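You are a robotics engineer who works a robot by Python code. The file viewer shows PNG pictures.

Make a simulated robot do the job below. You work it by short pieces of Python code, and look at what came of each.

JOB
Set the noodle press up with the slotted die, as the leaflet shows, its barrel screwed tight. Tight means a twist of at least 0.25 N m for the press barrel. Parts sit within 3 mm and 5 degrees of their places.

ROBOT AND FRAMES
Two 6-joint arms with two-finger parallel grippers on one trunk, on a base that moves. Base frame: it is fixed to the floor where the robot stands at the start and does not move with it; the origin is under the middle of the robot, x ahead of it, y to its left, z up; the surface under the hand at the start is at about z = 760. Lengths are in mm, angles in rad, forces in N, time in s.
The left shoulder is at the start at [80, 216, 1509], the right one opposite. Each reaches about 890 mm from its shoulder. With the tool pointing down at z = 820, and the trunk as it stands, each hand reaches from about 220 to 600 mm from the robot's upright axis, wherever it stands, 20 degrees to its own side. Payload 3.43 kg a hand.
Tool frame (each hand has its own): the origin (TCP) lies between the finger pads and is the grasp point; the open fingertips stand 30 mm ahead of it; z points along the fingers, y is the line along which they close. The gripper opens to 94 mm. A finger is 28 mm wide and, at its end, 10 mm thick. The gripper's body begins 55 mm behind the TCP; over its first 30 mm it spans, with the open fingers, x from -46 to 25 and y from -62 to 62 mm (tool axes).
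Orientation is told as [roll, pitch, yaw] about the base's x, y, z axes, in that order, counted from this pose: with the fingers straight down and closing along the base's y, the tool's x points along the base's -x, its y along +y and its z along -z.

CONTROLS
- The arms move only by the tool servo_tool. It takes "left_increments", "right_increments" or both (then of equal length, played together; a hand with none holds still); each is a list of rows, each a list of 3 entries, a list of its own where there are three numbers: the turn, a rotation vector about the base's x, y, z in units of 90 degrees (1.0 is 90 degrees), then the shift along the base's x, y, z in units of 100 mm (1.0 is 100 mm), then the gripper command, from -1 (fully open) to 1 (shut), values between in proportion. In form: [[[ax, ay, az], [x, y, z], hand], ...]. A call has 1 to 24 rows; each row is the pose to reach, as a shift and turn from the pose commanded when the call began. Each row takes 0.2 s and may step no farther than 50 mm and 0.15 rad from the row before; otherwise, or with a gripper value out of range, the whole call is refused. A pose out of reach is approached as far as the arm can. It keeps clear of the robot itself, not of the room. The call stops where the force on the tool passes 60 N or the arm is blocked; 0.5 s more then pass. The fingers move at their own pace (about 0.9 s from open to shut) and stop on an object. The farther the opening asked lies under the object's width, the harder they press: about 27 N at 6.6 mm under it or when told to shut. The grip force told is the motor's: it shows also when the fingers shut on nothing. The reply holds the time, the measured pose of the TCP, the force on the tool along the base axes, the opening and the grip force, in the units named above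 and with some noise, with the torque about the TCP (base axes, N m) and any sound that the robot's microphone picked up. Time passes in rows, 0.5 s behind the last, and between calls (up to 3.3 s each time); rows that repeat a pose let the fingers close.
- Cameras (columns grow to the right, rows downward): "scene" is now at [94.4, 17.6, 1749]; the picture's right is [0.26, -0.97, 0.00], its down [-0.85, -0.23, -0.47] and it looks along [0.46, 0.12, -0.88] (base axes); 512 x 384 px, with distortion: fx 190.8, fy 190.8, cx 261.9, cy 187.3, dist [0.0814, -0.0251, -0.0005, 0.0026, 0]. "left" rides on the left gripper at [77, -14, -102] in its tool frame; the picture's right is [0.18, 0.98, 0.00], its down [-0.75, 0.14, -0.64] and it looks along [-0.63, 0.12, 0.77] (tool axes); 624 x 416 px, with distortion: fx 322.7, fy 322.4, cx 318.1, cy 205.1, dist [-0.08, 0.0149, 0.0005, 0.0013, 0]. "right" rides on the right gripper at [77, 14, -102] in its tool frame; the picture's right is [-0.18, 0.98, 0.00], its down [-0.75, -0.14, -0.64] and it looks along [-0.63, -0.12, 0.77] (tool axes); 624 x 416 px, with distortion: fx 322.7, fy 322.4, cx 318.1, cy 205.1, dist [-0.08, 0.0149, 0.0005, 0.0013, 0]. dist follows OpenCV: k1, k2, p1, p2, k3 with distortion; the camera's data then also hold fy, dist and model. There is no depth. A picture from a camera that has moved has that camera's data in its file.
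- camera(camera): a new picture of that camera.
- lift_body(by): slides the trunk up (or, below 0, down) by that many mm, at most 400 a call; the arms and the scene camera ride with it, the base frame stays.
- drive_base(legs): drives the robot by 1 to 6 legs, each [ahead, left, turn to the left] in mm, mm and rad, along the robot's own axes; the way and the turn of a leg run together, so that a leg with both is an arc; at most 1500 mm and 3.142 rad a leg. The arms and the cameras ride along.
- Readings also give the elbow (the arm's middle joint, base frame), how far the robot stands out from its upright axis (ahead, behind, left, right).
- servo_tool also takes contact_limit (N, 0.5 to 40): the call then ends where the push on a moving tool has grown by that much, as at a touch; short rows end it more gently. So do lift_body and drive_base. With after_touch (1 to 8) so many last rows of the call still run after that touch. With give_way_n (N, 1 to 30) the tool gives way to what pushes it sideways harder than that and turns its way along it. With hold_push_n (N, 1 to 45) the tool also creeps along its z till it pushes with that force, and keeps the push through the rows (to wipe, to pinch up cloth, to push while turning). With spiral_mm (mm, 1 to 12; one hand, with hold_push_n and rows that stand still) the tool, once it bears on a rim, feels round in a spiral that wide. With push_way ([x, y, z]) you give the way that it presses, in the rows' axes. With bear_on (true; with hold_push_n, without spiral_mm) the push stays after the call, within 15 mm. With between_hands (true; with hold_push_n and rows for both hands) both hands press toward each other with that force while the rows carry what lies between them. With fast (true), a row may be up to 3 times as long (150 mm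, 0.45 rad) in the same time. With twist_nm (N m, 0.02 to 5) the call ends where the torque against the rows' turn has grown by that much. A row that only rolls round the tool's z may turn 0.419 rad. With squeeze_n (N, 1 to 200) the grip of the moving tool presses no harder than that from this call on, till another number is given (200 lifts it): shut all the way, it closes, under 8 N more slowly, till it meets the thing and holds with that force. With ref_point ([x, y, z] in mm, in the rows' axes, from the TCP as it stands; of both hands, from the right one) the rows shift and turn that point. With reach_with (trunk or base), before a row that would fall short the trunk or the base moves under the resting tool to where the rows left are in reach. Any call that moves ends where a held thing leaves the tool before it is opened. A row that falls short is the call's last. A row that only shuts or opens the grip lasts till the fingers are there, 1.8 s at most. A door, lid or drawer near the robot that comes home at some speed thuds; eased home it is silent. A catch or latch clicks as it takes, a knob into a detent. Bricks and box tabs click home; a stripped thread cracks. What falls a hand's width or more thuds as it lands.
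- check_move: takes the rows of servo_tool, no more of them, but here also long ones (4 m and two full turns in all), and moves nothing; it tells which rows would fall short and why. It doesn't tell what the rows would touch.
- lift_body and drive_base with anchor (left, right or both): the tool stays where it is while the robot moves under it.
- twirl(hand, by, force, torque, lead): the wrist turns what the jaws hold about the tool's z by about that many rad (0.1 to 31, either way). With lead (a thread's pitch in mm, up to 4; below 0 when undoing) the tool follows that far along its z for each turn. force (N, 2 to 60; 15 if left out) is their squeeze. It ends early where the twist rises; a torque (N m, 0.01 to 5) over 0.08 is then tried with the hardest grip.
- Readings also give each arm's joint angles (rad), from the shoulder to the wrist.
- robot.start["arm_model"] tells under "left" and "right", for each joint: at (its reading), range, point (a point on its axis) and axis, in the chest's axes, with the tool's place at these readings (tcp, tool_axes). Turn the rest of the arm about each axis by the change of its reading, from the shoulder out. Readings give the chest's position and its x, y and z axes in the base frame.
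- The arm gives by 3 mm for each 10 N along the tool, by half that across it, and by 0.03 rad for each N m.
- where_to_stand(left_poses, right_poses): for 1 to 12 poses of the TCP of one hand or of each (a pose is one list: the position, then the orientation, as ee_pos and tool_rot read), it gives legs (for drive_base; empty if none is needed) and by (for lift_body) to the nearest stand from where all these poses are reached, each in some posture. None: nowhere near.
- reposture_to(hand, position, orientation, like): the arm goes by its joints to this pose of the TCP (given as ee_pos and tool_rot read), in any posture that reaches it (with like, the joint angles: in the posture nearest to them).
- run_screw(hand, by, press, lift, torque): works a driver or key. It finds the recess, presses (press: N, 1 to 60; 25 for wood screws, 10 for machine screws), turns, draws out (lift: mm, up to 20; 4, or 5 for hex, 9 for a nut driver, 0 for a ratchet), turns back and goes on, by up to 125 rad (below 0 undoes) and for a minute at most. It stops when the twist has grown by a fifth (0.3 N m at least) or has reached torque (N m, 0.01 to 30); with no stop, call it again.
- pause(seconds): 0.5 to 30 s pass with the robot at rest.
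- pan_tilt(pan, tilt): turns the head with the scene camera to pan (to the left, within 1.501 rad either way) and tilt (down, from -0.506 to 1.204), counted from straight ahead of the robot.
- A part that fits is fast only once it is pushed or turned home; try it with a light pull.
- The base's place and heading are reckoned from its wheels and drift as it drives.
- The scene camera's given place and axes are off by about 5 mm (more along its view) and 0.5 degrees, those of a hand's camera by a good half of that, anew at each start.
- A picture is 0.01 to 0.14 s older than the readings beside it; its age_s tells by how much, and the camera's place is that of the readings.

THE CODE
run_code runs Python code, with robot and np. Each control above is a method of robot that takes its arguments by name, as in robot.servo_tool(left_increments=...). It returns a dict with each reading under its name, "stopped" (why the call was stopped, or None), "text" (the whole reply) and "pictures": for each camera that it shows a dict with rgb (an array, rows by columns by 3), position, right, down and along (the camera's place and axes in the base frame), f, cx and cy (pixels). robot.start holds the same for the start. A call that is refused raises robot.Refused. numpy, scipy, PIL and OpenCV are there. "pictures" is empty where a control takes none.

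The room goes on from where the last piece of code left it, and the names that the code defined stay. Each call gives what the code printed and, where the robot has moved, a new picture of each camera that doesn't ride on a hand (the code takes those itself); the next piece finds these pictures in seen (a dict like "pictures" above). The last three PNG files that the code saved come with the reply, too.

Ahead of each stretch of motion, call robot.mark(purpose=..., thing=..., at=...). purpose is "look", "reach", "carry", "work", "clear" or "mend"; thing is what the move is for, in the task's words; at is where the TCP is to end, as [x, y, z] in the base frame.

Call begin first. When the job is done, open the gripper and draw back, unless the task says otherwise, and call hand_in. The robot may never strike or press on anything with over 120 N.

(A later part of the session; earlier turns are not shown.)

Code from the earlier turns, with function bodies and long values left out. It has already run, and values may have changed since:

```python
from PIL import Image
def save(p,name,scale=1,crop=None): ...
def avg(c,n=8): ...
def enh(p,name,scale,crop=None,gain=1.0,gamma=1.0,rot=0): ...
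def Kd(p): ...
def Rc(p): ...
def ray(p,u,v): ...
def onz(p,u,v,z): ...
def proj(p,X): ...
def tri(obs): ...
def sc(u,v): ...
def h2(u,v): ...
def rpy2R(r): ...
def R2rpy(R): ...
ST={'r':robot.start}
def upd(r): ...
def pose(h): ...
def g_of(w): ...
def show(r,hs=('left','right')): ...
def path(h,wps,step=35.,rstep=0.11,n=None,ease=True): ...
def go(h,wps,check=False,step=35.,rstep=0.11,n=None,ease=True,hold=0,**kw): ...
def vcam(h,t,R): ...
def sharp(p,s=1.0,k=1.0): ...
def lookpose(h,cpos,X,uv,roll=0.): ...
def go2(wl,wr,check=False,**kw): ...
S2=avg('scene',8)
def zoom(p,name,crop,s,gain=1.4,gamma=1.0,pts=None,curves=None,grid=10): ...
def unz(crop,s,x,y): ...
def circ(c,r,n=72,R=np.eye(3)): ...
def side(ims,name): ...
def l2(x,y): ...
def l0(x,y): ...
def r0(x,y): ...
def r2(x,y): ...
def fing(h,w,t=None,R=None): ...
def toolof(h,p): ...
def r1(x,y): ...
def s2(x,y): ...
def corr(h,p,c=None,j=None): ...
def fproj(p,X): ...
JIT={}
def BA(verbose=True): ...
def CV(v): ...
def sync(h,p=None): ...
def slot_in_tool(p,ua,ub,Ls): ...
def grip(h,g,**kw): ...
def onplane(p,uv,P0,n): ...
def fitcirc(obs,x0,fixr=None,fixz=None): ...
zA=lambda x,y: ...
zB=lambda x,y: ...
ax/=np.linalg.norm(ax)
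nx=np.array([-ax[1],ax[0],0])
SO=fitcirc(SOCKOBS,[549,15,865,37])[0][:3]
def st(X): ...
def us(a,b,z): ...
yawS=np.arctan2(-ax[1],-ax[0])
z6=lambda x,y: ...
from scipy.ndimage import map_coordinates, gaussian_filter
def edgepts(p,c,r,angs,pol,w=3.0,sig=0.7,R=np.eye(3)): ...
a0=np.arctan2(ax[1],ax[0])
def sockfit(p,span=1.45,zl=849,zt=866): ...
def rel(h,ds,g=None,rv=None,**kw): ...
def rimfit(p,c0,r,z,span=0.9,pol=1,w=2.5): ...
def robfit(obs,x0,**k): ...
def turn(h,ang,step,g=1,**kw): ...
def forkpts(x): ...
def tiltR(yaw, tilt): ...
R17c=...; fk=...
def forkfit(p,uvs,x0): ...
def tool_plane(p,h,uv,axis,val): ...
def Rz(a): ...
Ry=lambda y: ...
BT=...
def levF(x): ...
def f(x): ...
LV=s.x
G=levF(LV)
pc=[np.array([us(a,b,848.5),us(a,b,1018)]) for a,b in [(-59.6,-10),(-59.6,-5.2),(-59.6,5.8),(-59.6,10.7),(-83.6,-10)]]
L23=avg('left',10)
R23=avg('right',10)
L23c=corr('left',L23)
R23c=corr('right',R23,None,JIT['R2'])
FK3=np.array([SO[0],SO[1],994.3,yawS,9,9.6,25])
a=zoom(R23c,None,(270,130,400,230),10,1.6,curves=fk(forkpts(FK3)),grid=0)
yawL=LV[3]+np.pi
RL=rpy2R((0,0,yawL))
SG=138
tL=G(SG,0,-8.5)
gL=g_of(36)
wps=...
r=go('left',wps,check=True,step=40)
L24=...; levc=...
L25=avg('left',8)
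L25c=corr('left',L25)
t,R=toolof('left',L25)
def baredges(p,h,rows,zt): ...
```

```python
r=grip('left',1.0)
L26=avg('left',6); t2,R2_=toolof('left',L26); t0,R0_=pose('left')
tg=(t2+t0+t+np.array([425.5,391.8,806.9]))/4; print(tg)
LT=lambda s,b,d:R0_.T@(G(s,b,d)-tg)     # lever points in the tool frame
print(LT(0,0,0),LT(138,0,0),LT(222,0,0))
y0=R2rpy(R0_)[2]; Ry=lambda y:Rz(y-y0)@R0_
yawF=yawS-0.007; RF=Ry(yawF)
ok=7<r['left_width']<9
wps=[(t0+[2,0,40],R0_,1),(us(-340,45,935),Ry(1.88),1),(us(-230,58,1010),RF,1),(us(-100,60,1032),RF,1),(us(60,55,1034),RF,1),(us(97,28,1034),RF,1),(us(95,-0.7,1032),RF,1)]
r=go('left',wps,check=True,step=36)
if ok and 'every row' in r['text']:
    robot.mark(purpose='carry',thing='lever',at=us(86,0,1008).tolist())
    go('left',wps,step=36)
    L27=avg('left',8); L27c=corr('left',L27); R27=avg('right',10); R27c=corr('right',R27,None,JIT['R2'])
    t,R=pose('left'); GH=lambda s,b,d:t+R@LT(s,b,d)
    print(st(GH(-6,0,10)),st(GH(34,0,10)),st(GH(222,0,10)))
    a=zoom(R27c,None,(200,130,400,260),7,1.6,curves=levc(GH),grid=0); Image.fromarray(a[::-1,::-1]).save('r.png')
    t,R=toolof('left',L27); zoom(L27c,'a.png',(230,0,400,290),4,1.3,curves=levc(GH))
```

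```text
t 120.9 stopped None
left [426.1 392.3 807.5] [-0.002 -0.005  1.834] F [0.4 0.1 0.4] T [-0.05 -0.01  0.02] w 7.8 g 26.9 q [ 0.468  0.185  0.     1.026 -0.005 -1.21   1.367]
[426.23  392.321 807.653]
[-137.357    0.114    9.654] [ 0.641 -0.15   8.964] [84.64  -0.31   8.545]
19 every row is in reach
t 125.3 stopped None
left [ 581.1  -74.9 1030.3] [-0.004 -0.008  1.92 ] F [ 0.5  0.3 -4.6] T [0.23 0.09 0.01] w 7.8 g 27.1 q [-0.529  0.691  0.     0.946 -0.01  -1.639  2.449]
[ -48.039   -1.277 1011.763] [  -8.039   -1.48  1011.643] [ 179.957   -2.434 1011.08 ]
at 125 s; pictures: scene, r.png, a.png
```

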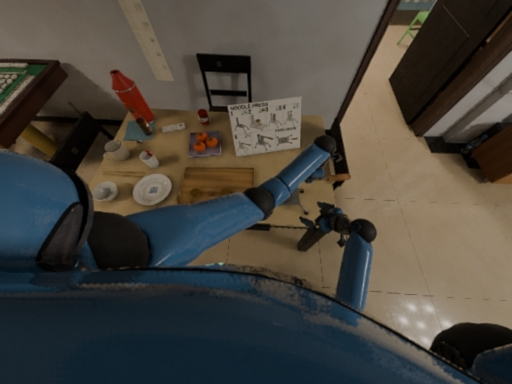

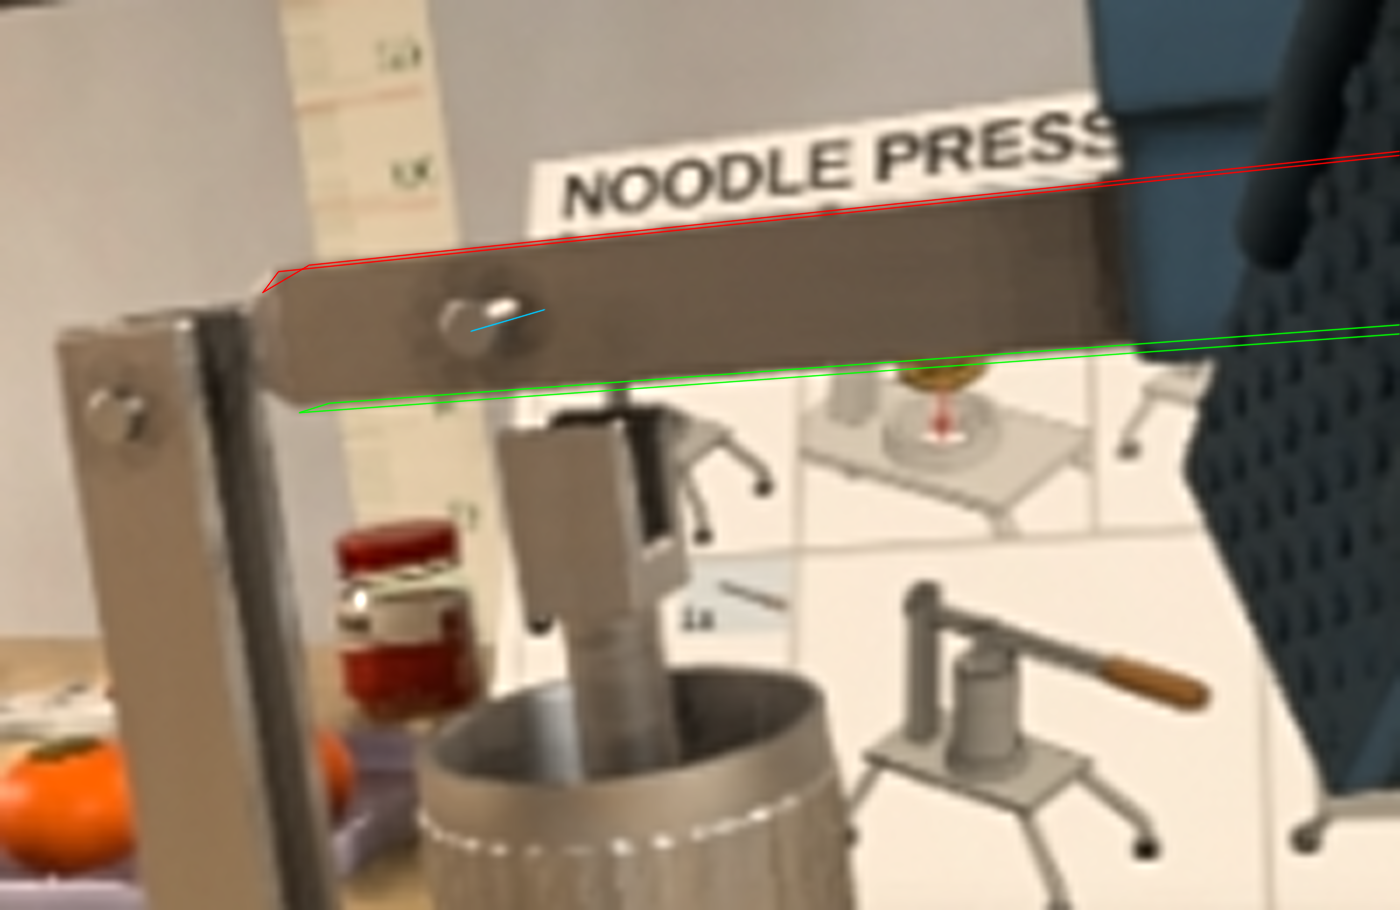

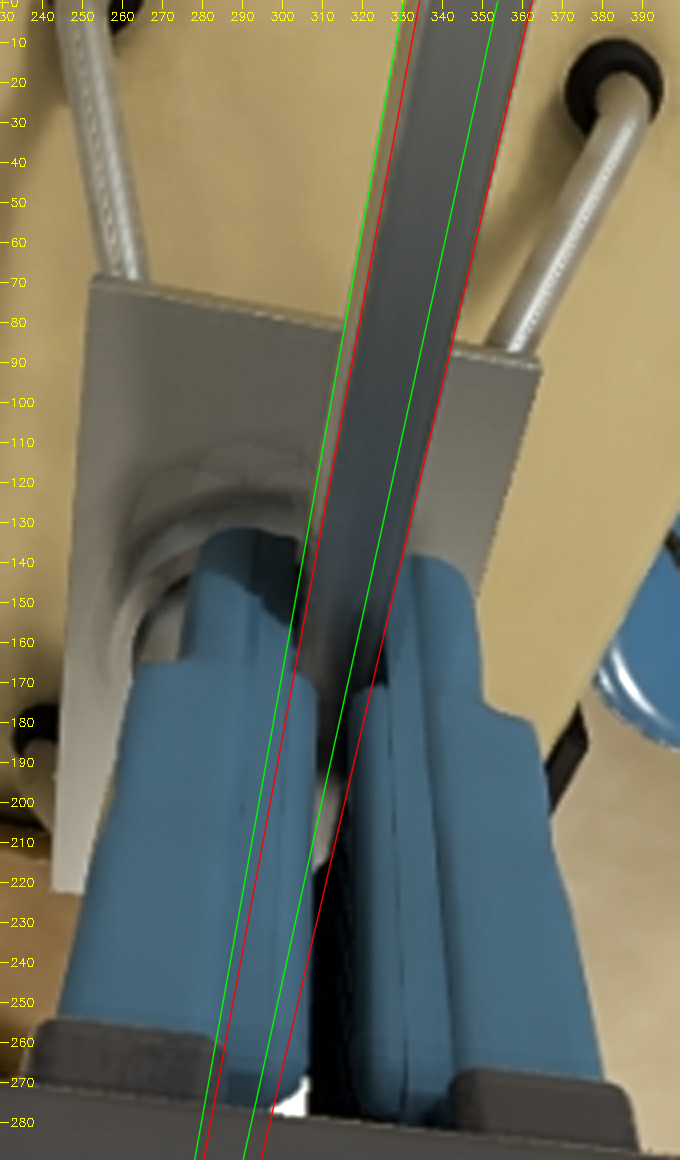

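```python
def standoff(p,uv3,uv2):
    pc_=corr('left',p); t,R=toolof('left',p)
    A3=onz(pc_,*uv3,848.3); A2=onz(pc_,*uv2,848.3); print('corners',st(A3),st(A2),np.linalg.norm(A3-A2))
    print('lever by picture pose',st(t+R@LT(-6,0,10)),st(t+R@LT(50,0,20)),st(t+R@LT(138,0,10)))
standoff(L27,(252.3,68.6),(364.8,90.4))
t,R=toolof('left',L27)
e=edgepts(L27c,[SO[0],SO[1],848.5],36.9,a0+np.linspace(0,1.5,30),1,3)
print(robfit([(L27c,e)],[SO[0],SO[1],848.5,36.9],fixz=848.5,fixr=36.9))
plate=np.array([us(-100,49,848.3),us(79,49,848.3),us(79,-49,848.3),us(-100,-49,848.3)])
zoom(L27c,'a.png',(235,55,375,230),7,1.4,curves=[plate,circ(SO,36.6),circ(BT,29)],pts=e)
zoom(L23c,'b.png',(235,0,385,210),5,1.4,curves=[plate,circ(SO,36.6),circ(BT,29)])
```

```text
corners [ 82.129  48.368 848.3  ] [ 80.447 -50.468 848.3  ] 98.85085391115798
lever by picture pose [ -47.866   -0.866 1012.842] [   8.089   -1.081 1002.598] [  96.131   -1.439 1012.213]
(array([552.155,  13.381, 848.5  ,  36.9  ]), np.float64(0.5086266894077198), [9])
at 125 s; pictures: a.png, b.png
```

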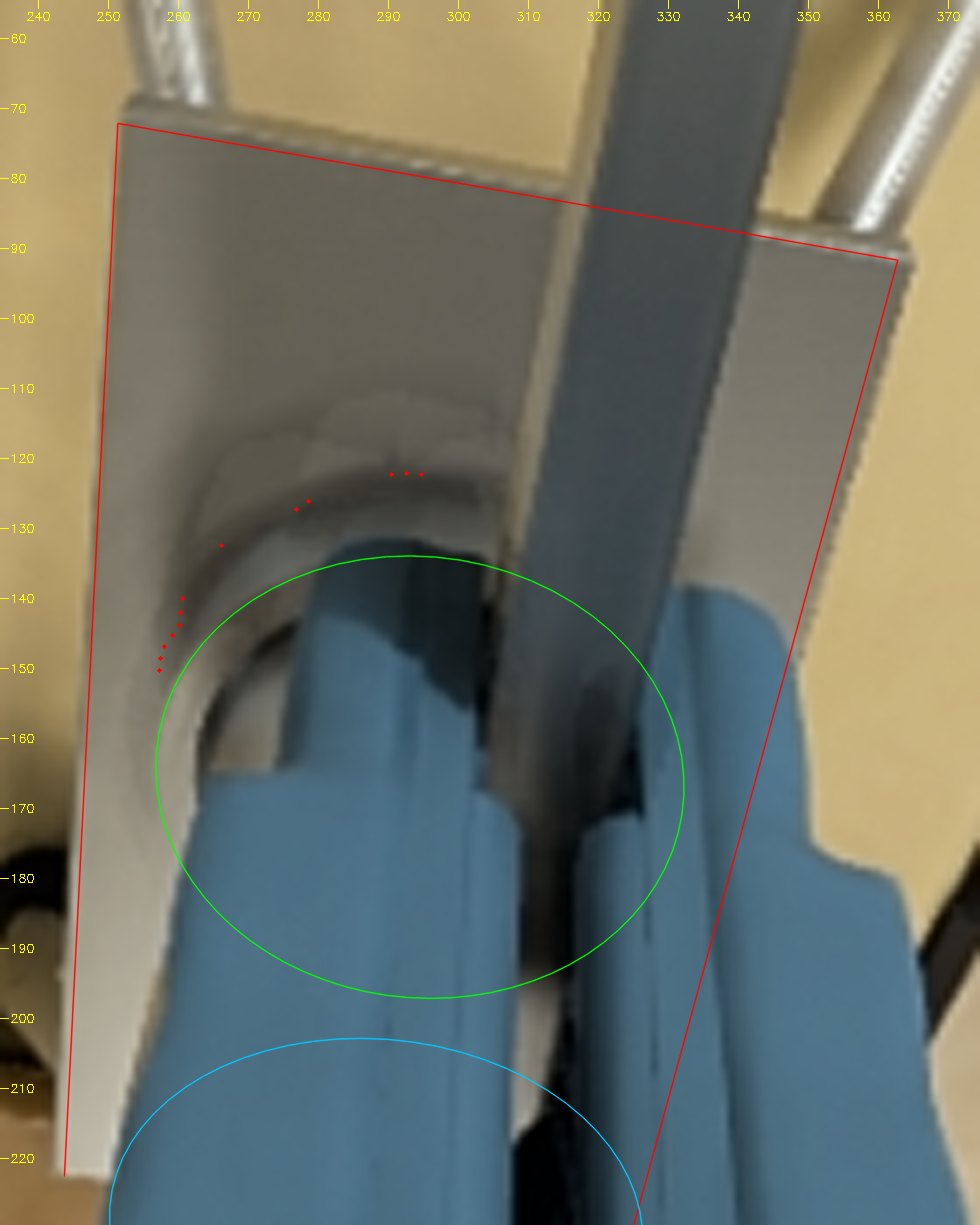

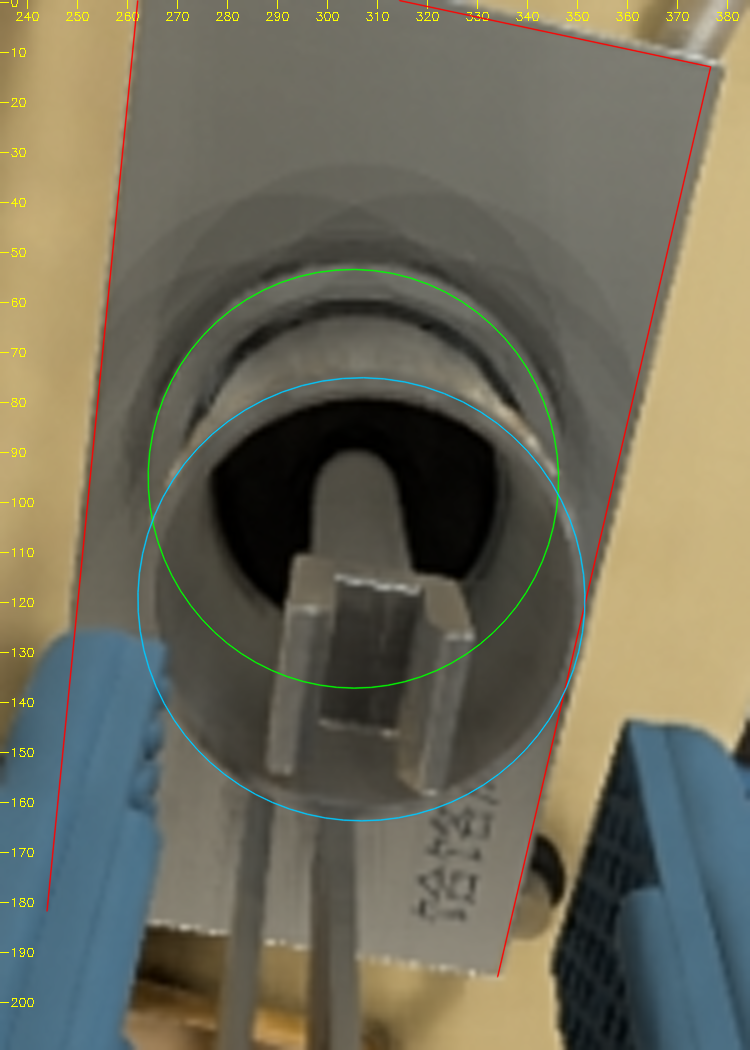

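```python
axF=Rz(-0.009)@ax; nxF=Rz(-0.009)@nx
d=-9*axF+0.6*nxF
ds=[d*0.6+[0,0,-1],d+[0,0,-3]]+[d+[0,0,z] for z in (-6,-9,-13,-17,-20,-22,-24,-26)]
r=rel('left',ds,rv=[[0,0,-0.004]]*len(ds),contact_limit=3)
R28=avg('right',10); R28c=corr('right',R28,None,JIT['R2'])
t,R=pose('left'); GH=lambda s,b,d:t+R@LT(s,b,d)
print(st(GH(-6,0,10)),st(GH(34,0,10)),st(GH(52,0,20)),st(GH(222,0,10)))
a=zoom(R28c,None,(270,140,400,225),11,1.6,grid=0); Image.fromarray(a[::-1,::-1]).save('r.png')
```

```text
t 128.1 stopped stopped in row 10 (left hand): the force on the tool changed by as much as was asked; the commanded pose now lies on the row's line, as far along as the tool got
left [ 580.   -64.7 1008.2] [-0.002 -0.002  1.922] F [-0.2 -0.2 -3.7] T [0.2  0.04 0.04] w 7.8 g 26.8 q [-0.513  0.67   0.     0.908 -0.002 -1.576  2.435]
[-57.87    0.922 988.803] [-17.87    0.799 988.923] [  0.159   0.744 978.977] [170.128   0.223 989.487]
at 128 s; pictures: scene, r.png
```

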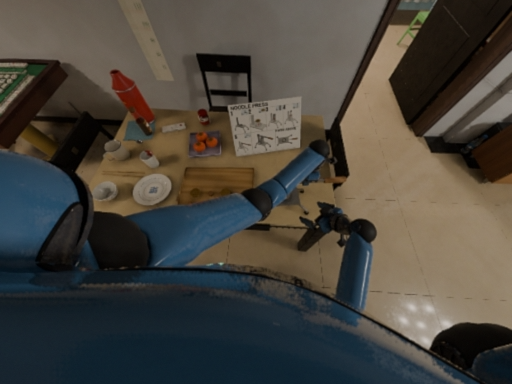

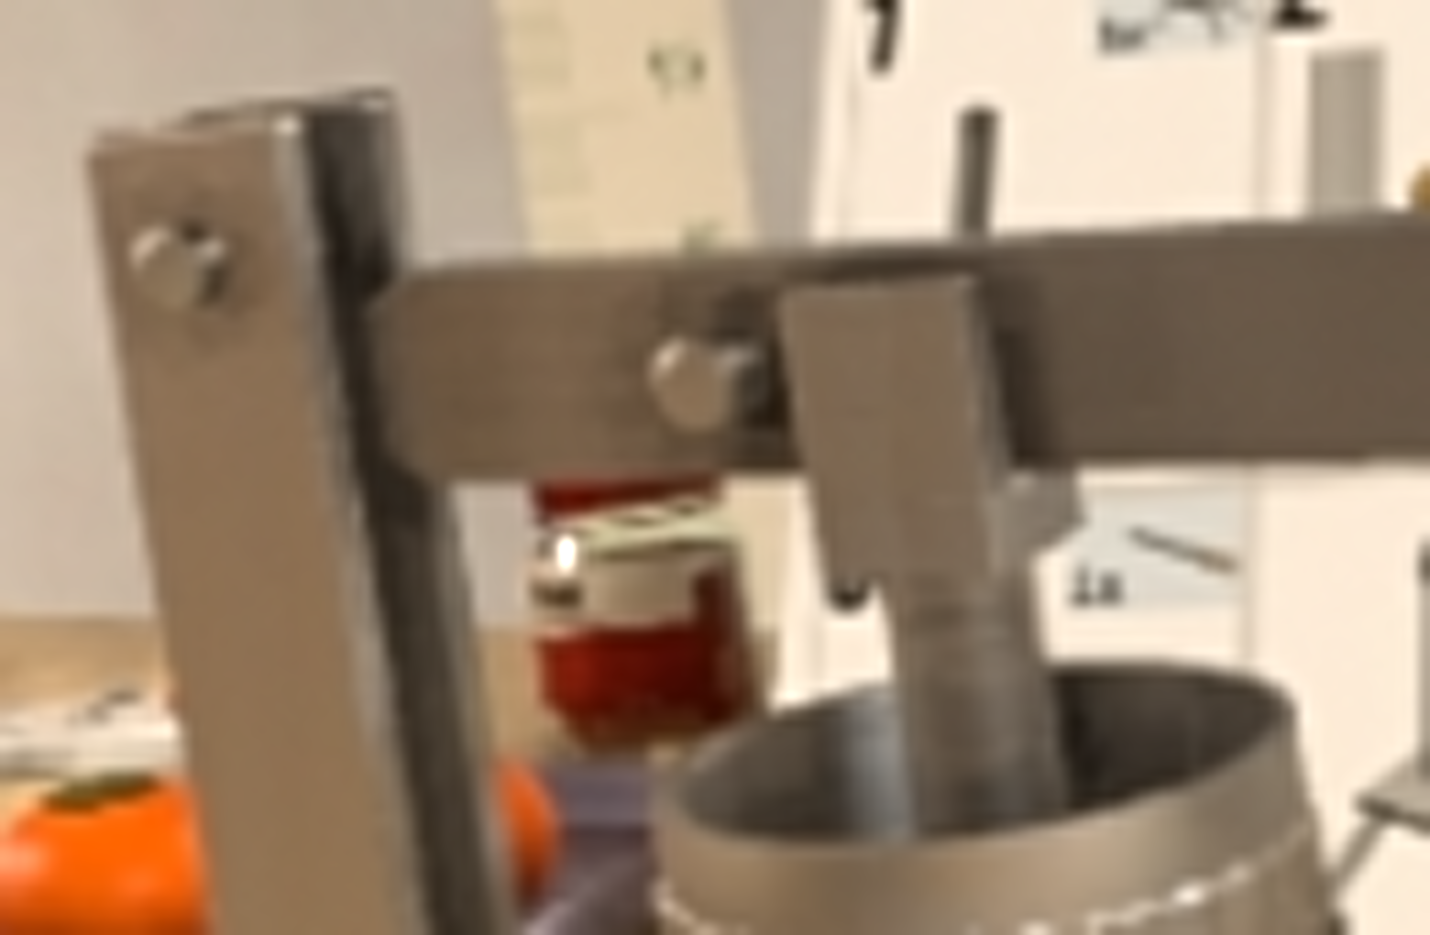

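```python
robot.mark(purpose='work',thing='lever',at=us(48,0,1008.5).tolist())
ds=[-k*axF+[0,0,0.4] for k in (3,7,11,15,20,25,30,34,37,39,41,43)]
r=rel('left',ds,contact_limit=4)
R29=avg('right',10); R29c=corr('right',R29,None,JIT['R2'])
t,R=pose('left'); GH=lambda s,b,d:t+R@LT(s,b,d)
print(st(GH(-6,0,10)),st(GH(34,0,10)),st(GH(89,0,20)),st(GH(222,0,10)))
a=zoom(R29c,None,(280,140,410,225),11,1.6,grid=0); Image.fromarray(a[::-1,::-1]).save('r.png')
```

```text
t 130.3 stopped stopped in row 8 (left hand): the force on the tool changed by as much as was asked; the commanded pose now lies on the row's line, as far along as the tool got
left [ 569.5  -39.6 1008.2] [-0.003  0.005  1.92 ] F [-0.4  0.5 -2.5] T [-0.01  0.    0.05] w 7.8 g 26.7 q [-0.482  0.588  0.     1.056  0.002 -1.637  2.402]
[-84.915   0.138 987.8  ] [-44.918  -0.064 988.2  ] [ 10.179  -0.334 978.75 ] [143.071  -1.017 990.08 ]
at 130 s; pictures: scene, r.png
```

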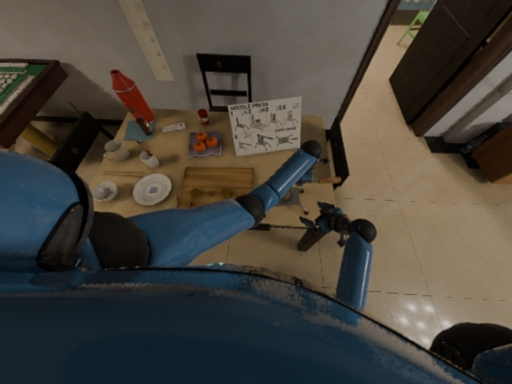

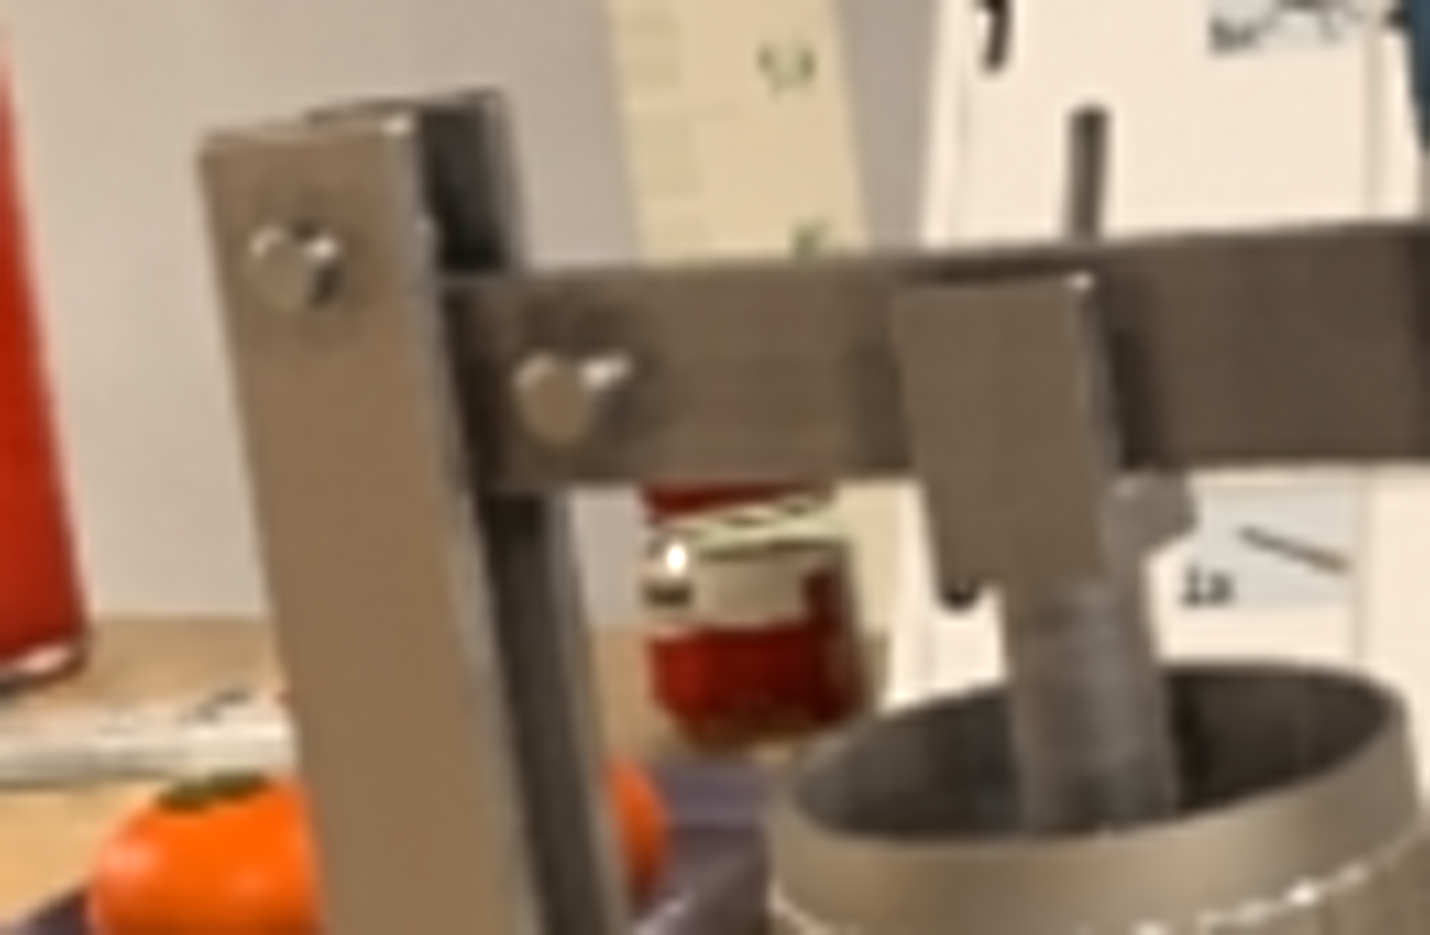

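```python
ks=(0,2,5,8,10,12,14,16)
ds=[-k*axF+[0,0,1.1] for k in ks]
r=rel('left',ds,rv=[-0.011*nxF]*len(ds),contact_limit=6)
R30=avg('right',10); R30c=corr('right',R30,None,JIT['R2'])
t,R=pose('left'); GH=lambda s,b,d:t+R@LT(s,b,d)
print(st(GH(-6,0,10)),st(GH(34,0,10)),st(GH(89,0,20)),st(GH(222,0,10)))
print('stop pin seen at',st(tri([(R30c,0,0),(R30c,1,1)])[0])*0)
a=zoom(R30c,None,(280,140,410,225),11,1.6,grid=0); Image.fromarray(a[::-1,::-1]).save('r.png')
```

```text
t 132.5 stopped stopped in row 8 (left hand): the force on the tool changed by as much as was asked; the commanded pose now lies on the row's line, as far along as the tool got
left [ 567.3  -29.4 1008.3] [-0.002  0.013  1.92 ] F [ 1.5 -3.1 -4.2] T [0.05 0.07 0.03] w 7.8 g 27.1 q [-0.464  0.557  0.     1.114  0.009 -1.658  2.386]
[-95.074   1.612 986.755] [-55.081   1.41  987.475] [  0.089   1.13  978.466] [132.886   0.458 990.859]
stop pin seen at [ 0. -0.  0.]
at 132 s; pictures: scene, r.png
```

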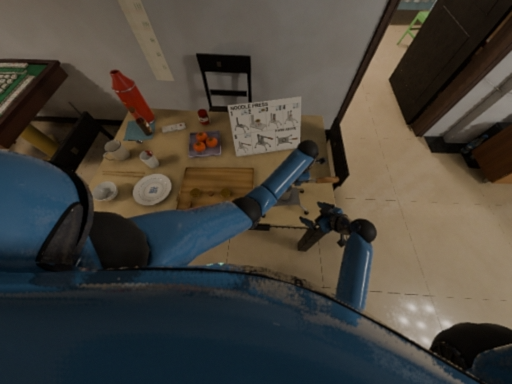

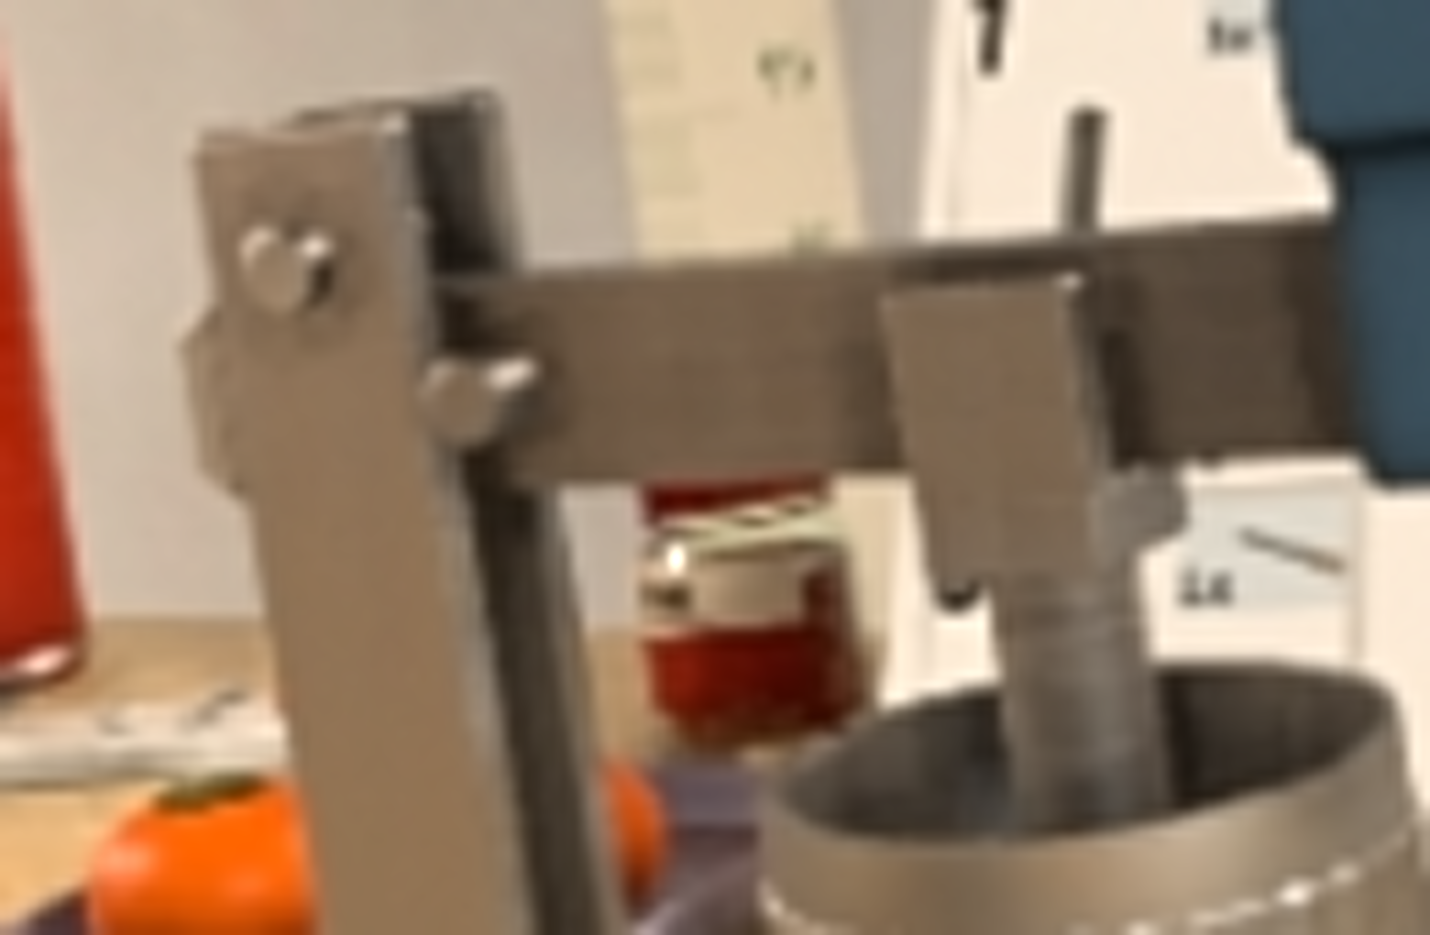

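```python
robot.mark(purpose='clear',thing='lever',at=us(50,0,1060).tolist())
r=grip('left',g_of(45)); print(r['text'][-200:])
R31=avg('right',10); R31c=corr('right',R31,None,JIT['R2'])
a=zoom(R31c,None,(280,140,410,225),11,1.6,grid=0); Image.fromarray(a[::-1,::-1]).save('r.png')
L31=avg('left',8); zoom(corr('left',L31),'a.png',(230,0,400,290),4,1.4)
```

```text
t 133.4 stopped None
left [ 566.5  -29.5 1009.1] [-0.002  0.013  1.92 ] F [ 0.  -0.4  0.2] T [ 0.   -0.01 -0.02] w 44.9 g 0.0 q [-0.463  0.555  0.     1.114  0.009 -1.66   2.384]
 0.002]
stands out: [629.0, 332.0, 309.0, 305.0]
chest position: [0.4, -0.6, 1508.1]
chest axes: [[1.0, 0.0001, -0.0003], [-0.0001, 1.0, 0.0003], [0.0003, -0.0003, 1.0]]
head pan, tilt: [0.265, 1.077]
at 133 s; pictures: scene, r.png, a.png
```

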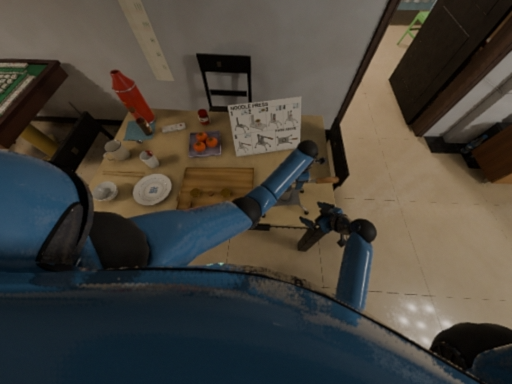

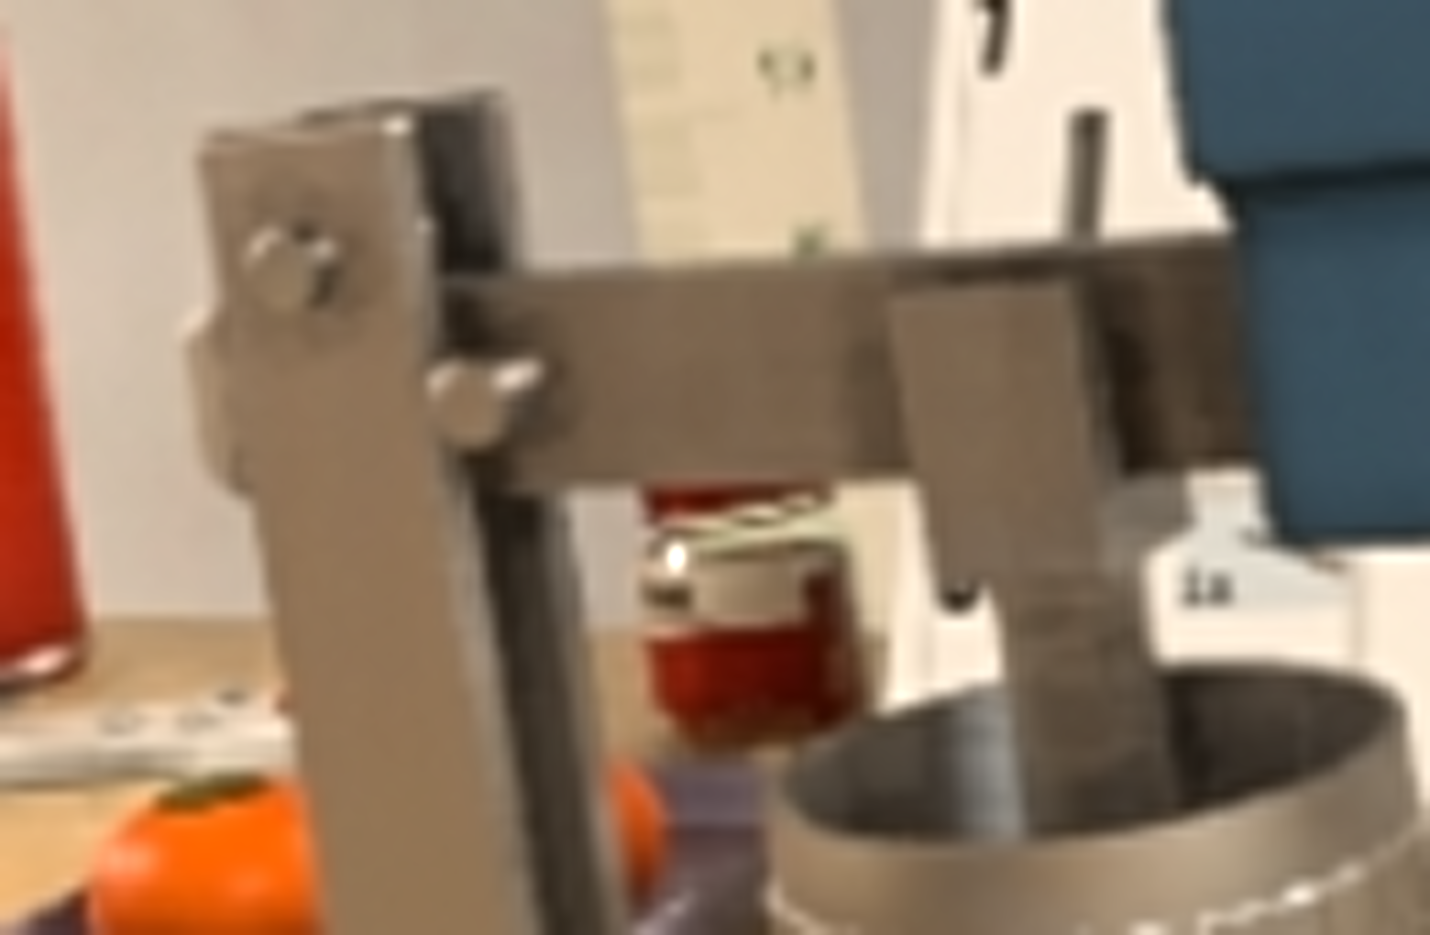

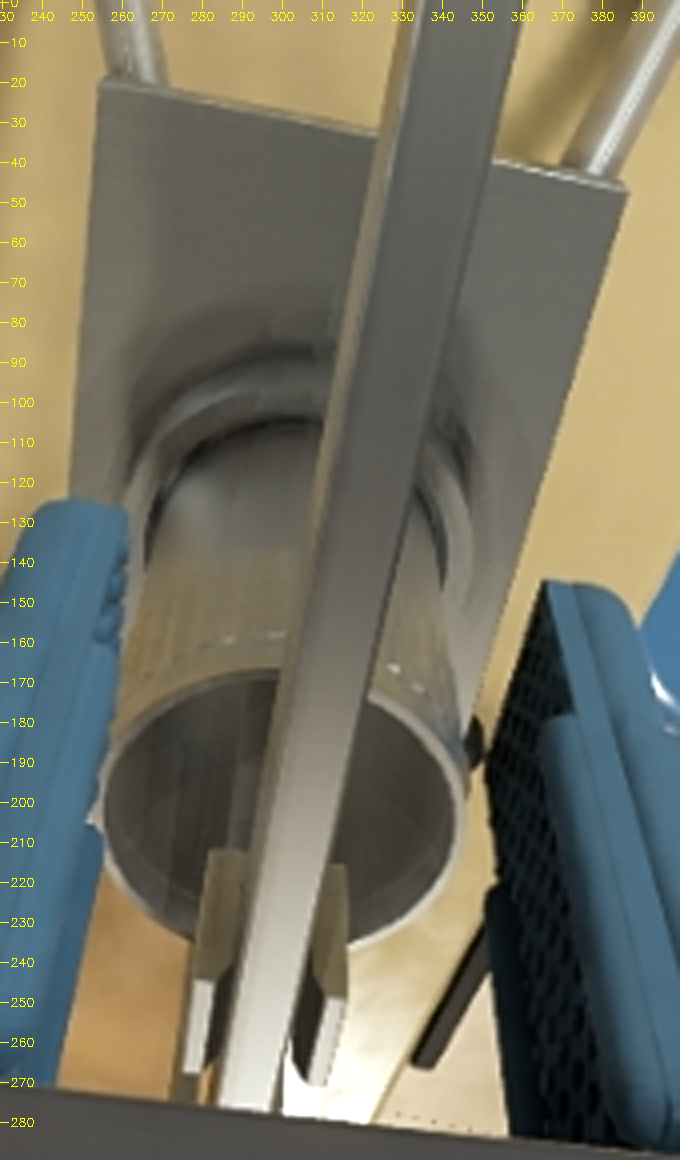

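```python
t,R=pose('left')
wps=[(t+[0,0,45],R,-0.5),(us(30,0,1140),tiltR(1.92,0.22),-1)]
r=go('left',wps,check=True)
if 'every row' in r['text']:
    robot.mark(purpose='clear',thing='lever',at=us(30,0,1140).tolist())
    go('left',wps)
R32=avg('right',10); R32c=corr('right',R32,None,JIT['R2']); L32=avg('left',8); L32c=corr('left',L32); S32=avg('scene',8)
enh(R32,'r.png',2.8,(60,0,560,280),1.4,rot=180)
GF=lambda s,b,d:us(0,0,999)+(s-89.6)*axF+b*nxF-np.array([0,0,d])
zoom(L32c,'a.png',(230,0,400,290),4,1.4,curves=levc(GF)[:1]+fk(forkpts([SO[0],SO[1],996.5,yawF,9,9.6,25]))[:1])
side([zoom(S2,None,(95,90,335,230),3.3,1.7,grid=0),zoom(S32,None,(95,90,335,230),3.3,1.7,grid=0)],'s.png')
print('stop pin end',st(onplane(R32c,unz((280,140),11,1429-468,934-405),us(0,-10.3,0),nx)))
```

```text
5 every row is in reach
t 134.8 stopped None
left [ 560.   -11.6 1139.1] [-0.006  0.219  1.917] F [-0.4  0.1 -1.3] T [-0.04  0.02  0.04] w 93.7 g 0.0 q [-0.384  0.506  0.     1.602  0.171 -1.953  2.379]
stop pin end [-54.106 -10.3   989.762]
at 135 s; pictures: scene, r.png, a.png, s.png
```

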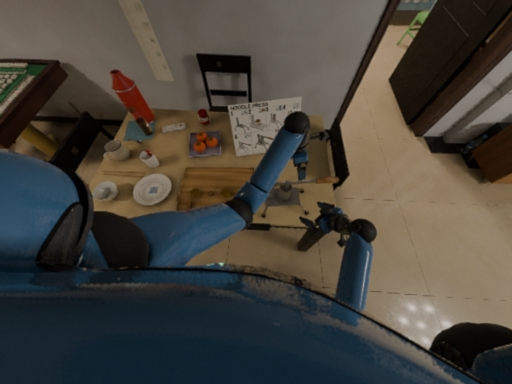

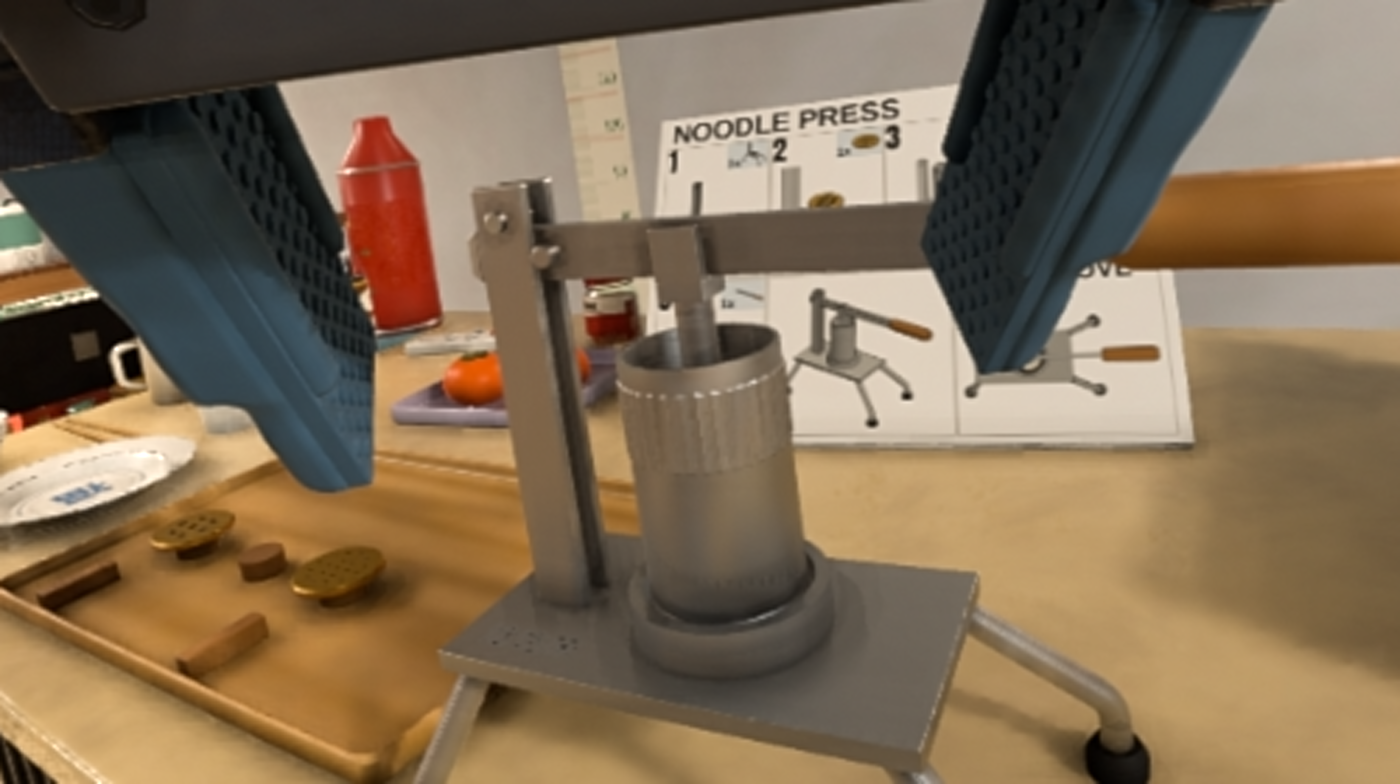

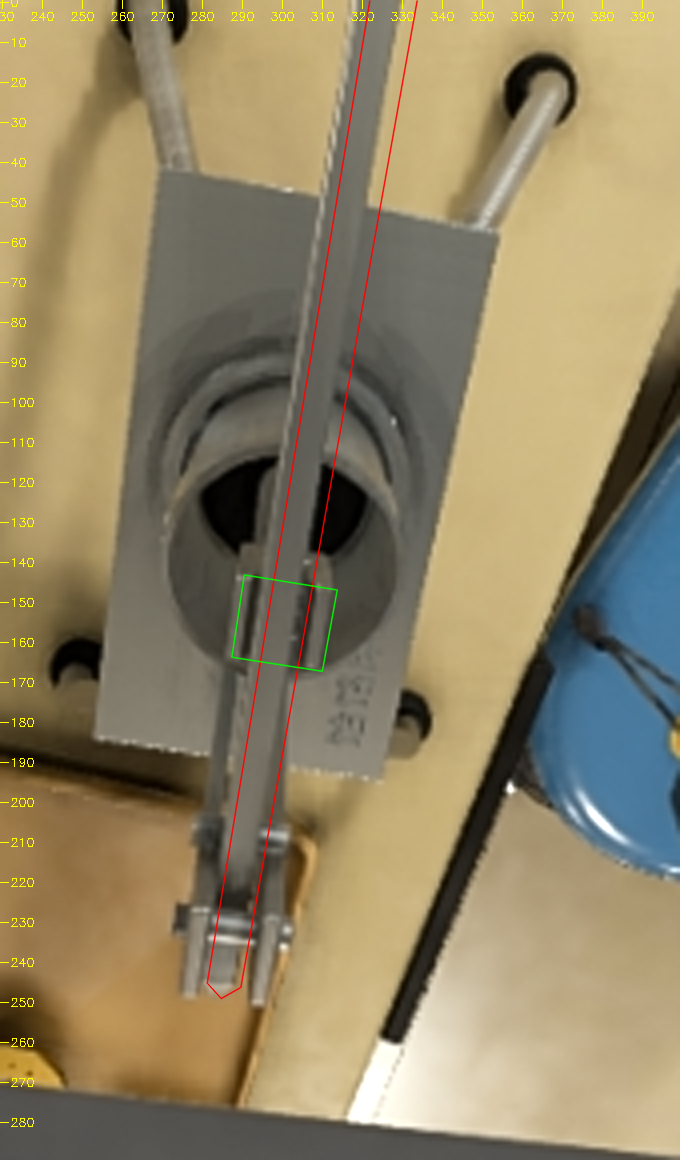

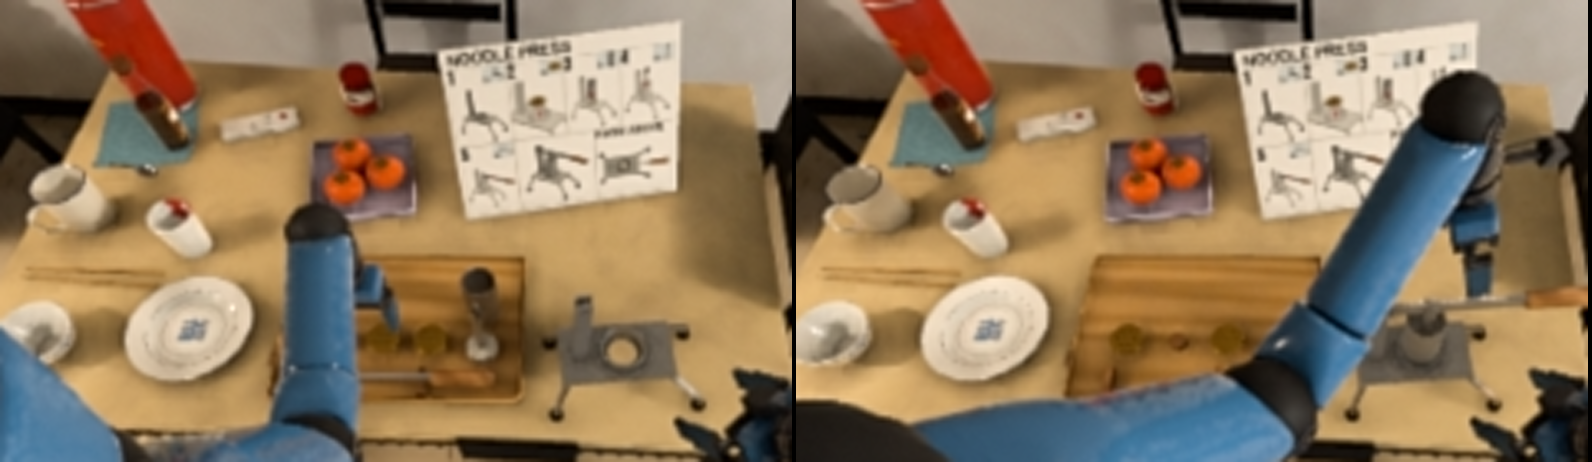

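```python
L32=avg('left',16); L32c=corr('left',L32)
side([zoom(L32c,None,(255,0,365,110),7,1.4),zoom(L32c,None,(245,130,335,260),7,1.4)],'a.png')
cs=[np.array([GF(-6,-4,0),GF(222,-4,0)]),np.array([GF(-6,-4,20),GF(222,-4,20)]),np.array([GF(222,0,-2.6),GF(322,0,-2.6)]),np.array([GF(222,0,22.6),GF(322,0,22.6)])]
a=zoom(R32c,None,(0,150,410,240),3.8,1.6,curves=cs,grid=0); Image.fromarray(a[::-1,::-1]).save('r.png')
zoom(corr('scene',S32,None,JIT['S2']),'s.png',(255,165,345,225),14,1.7,curves=[np.array([GF(-6,0,10),GF(322,0,10)]),plate])
```

```text
at 135 s; pictures: a.png, r.png, s.png
```

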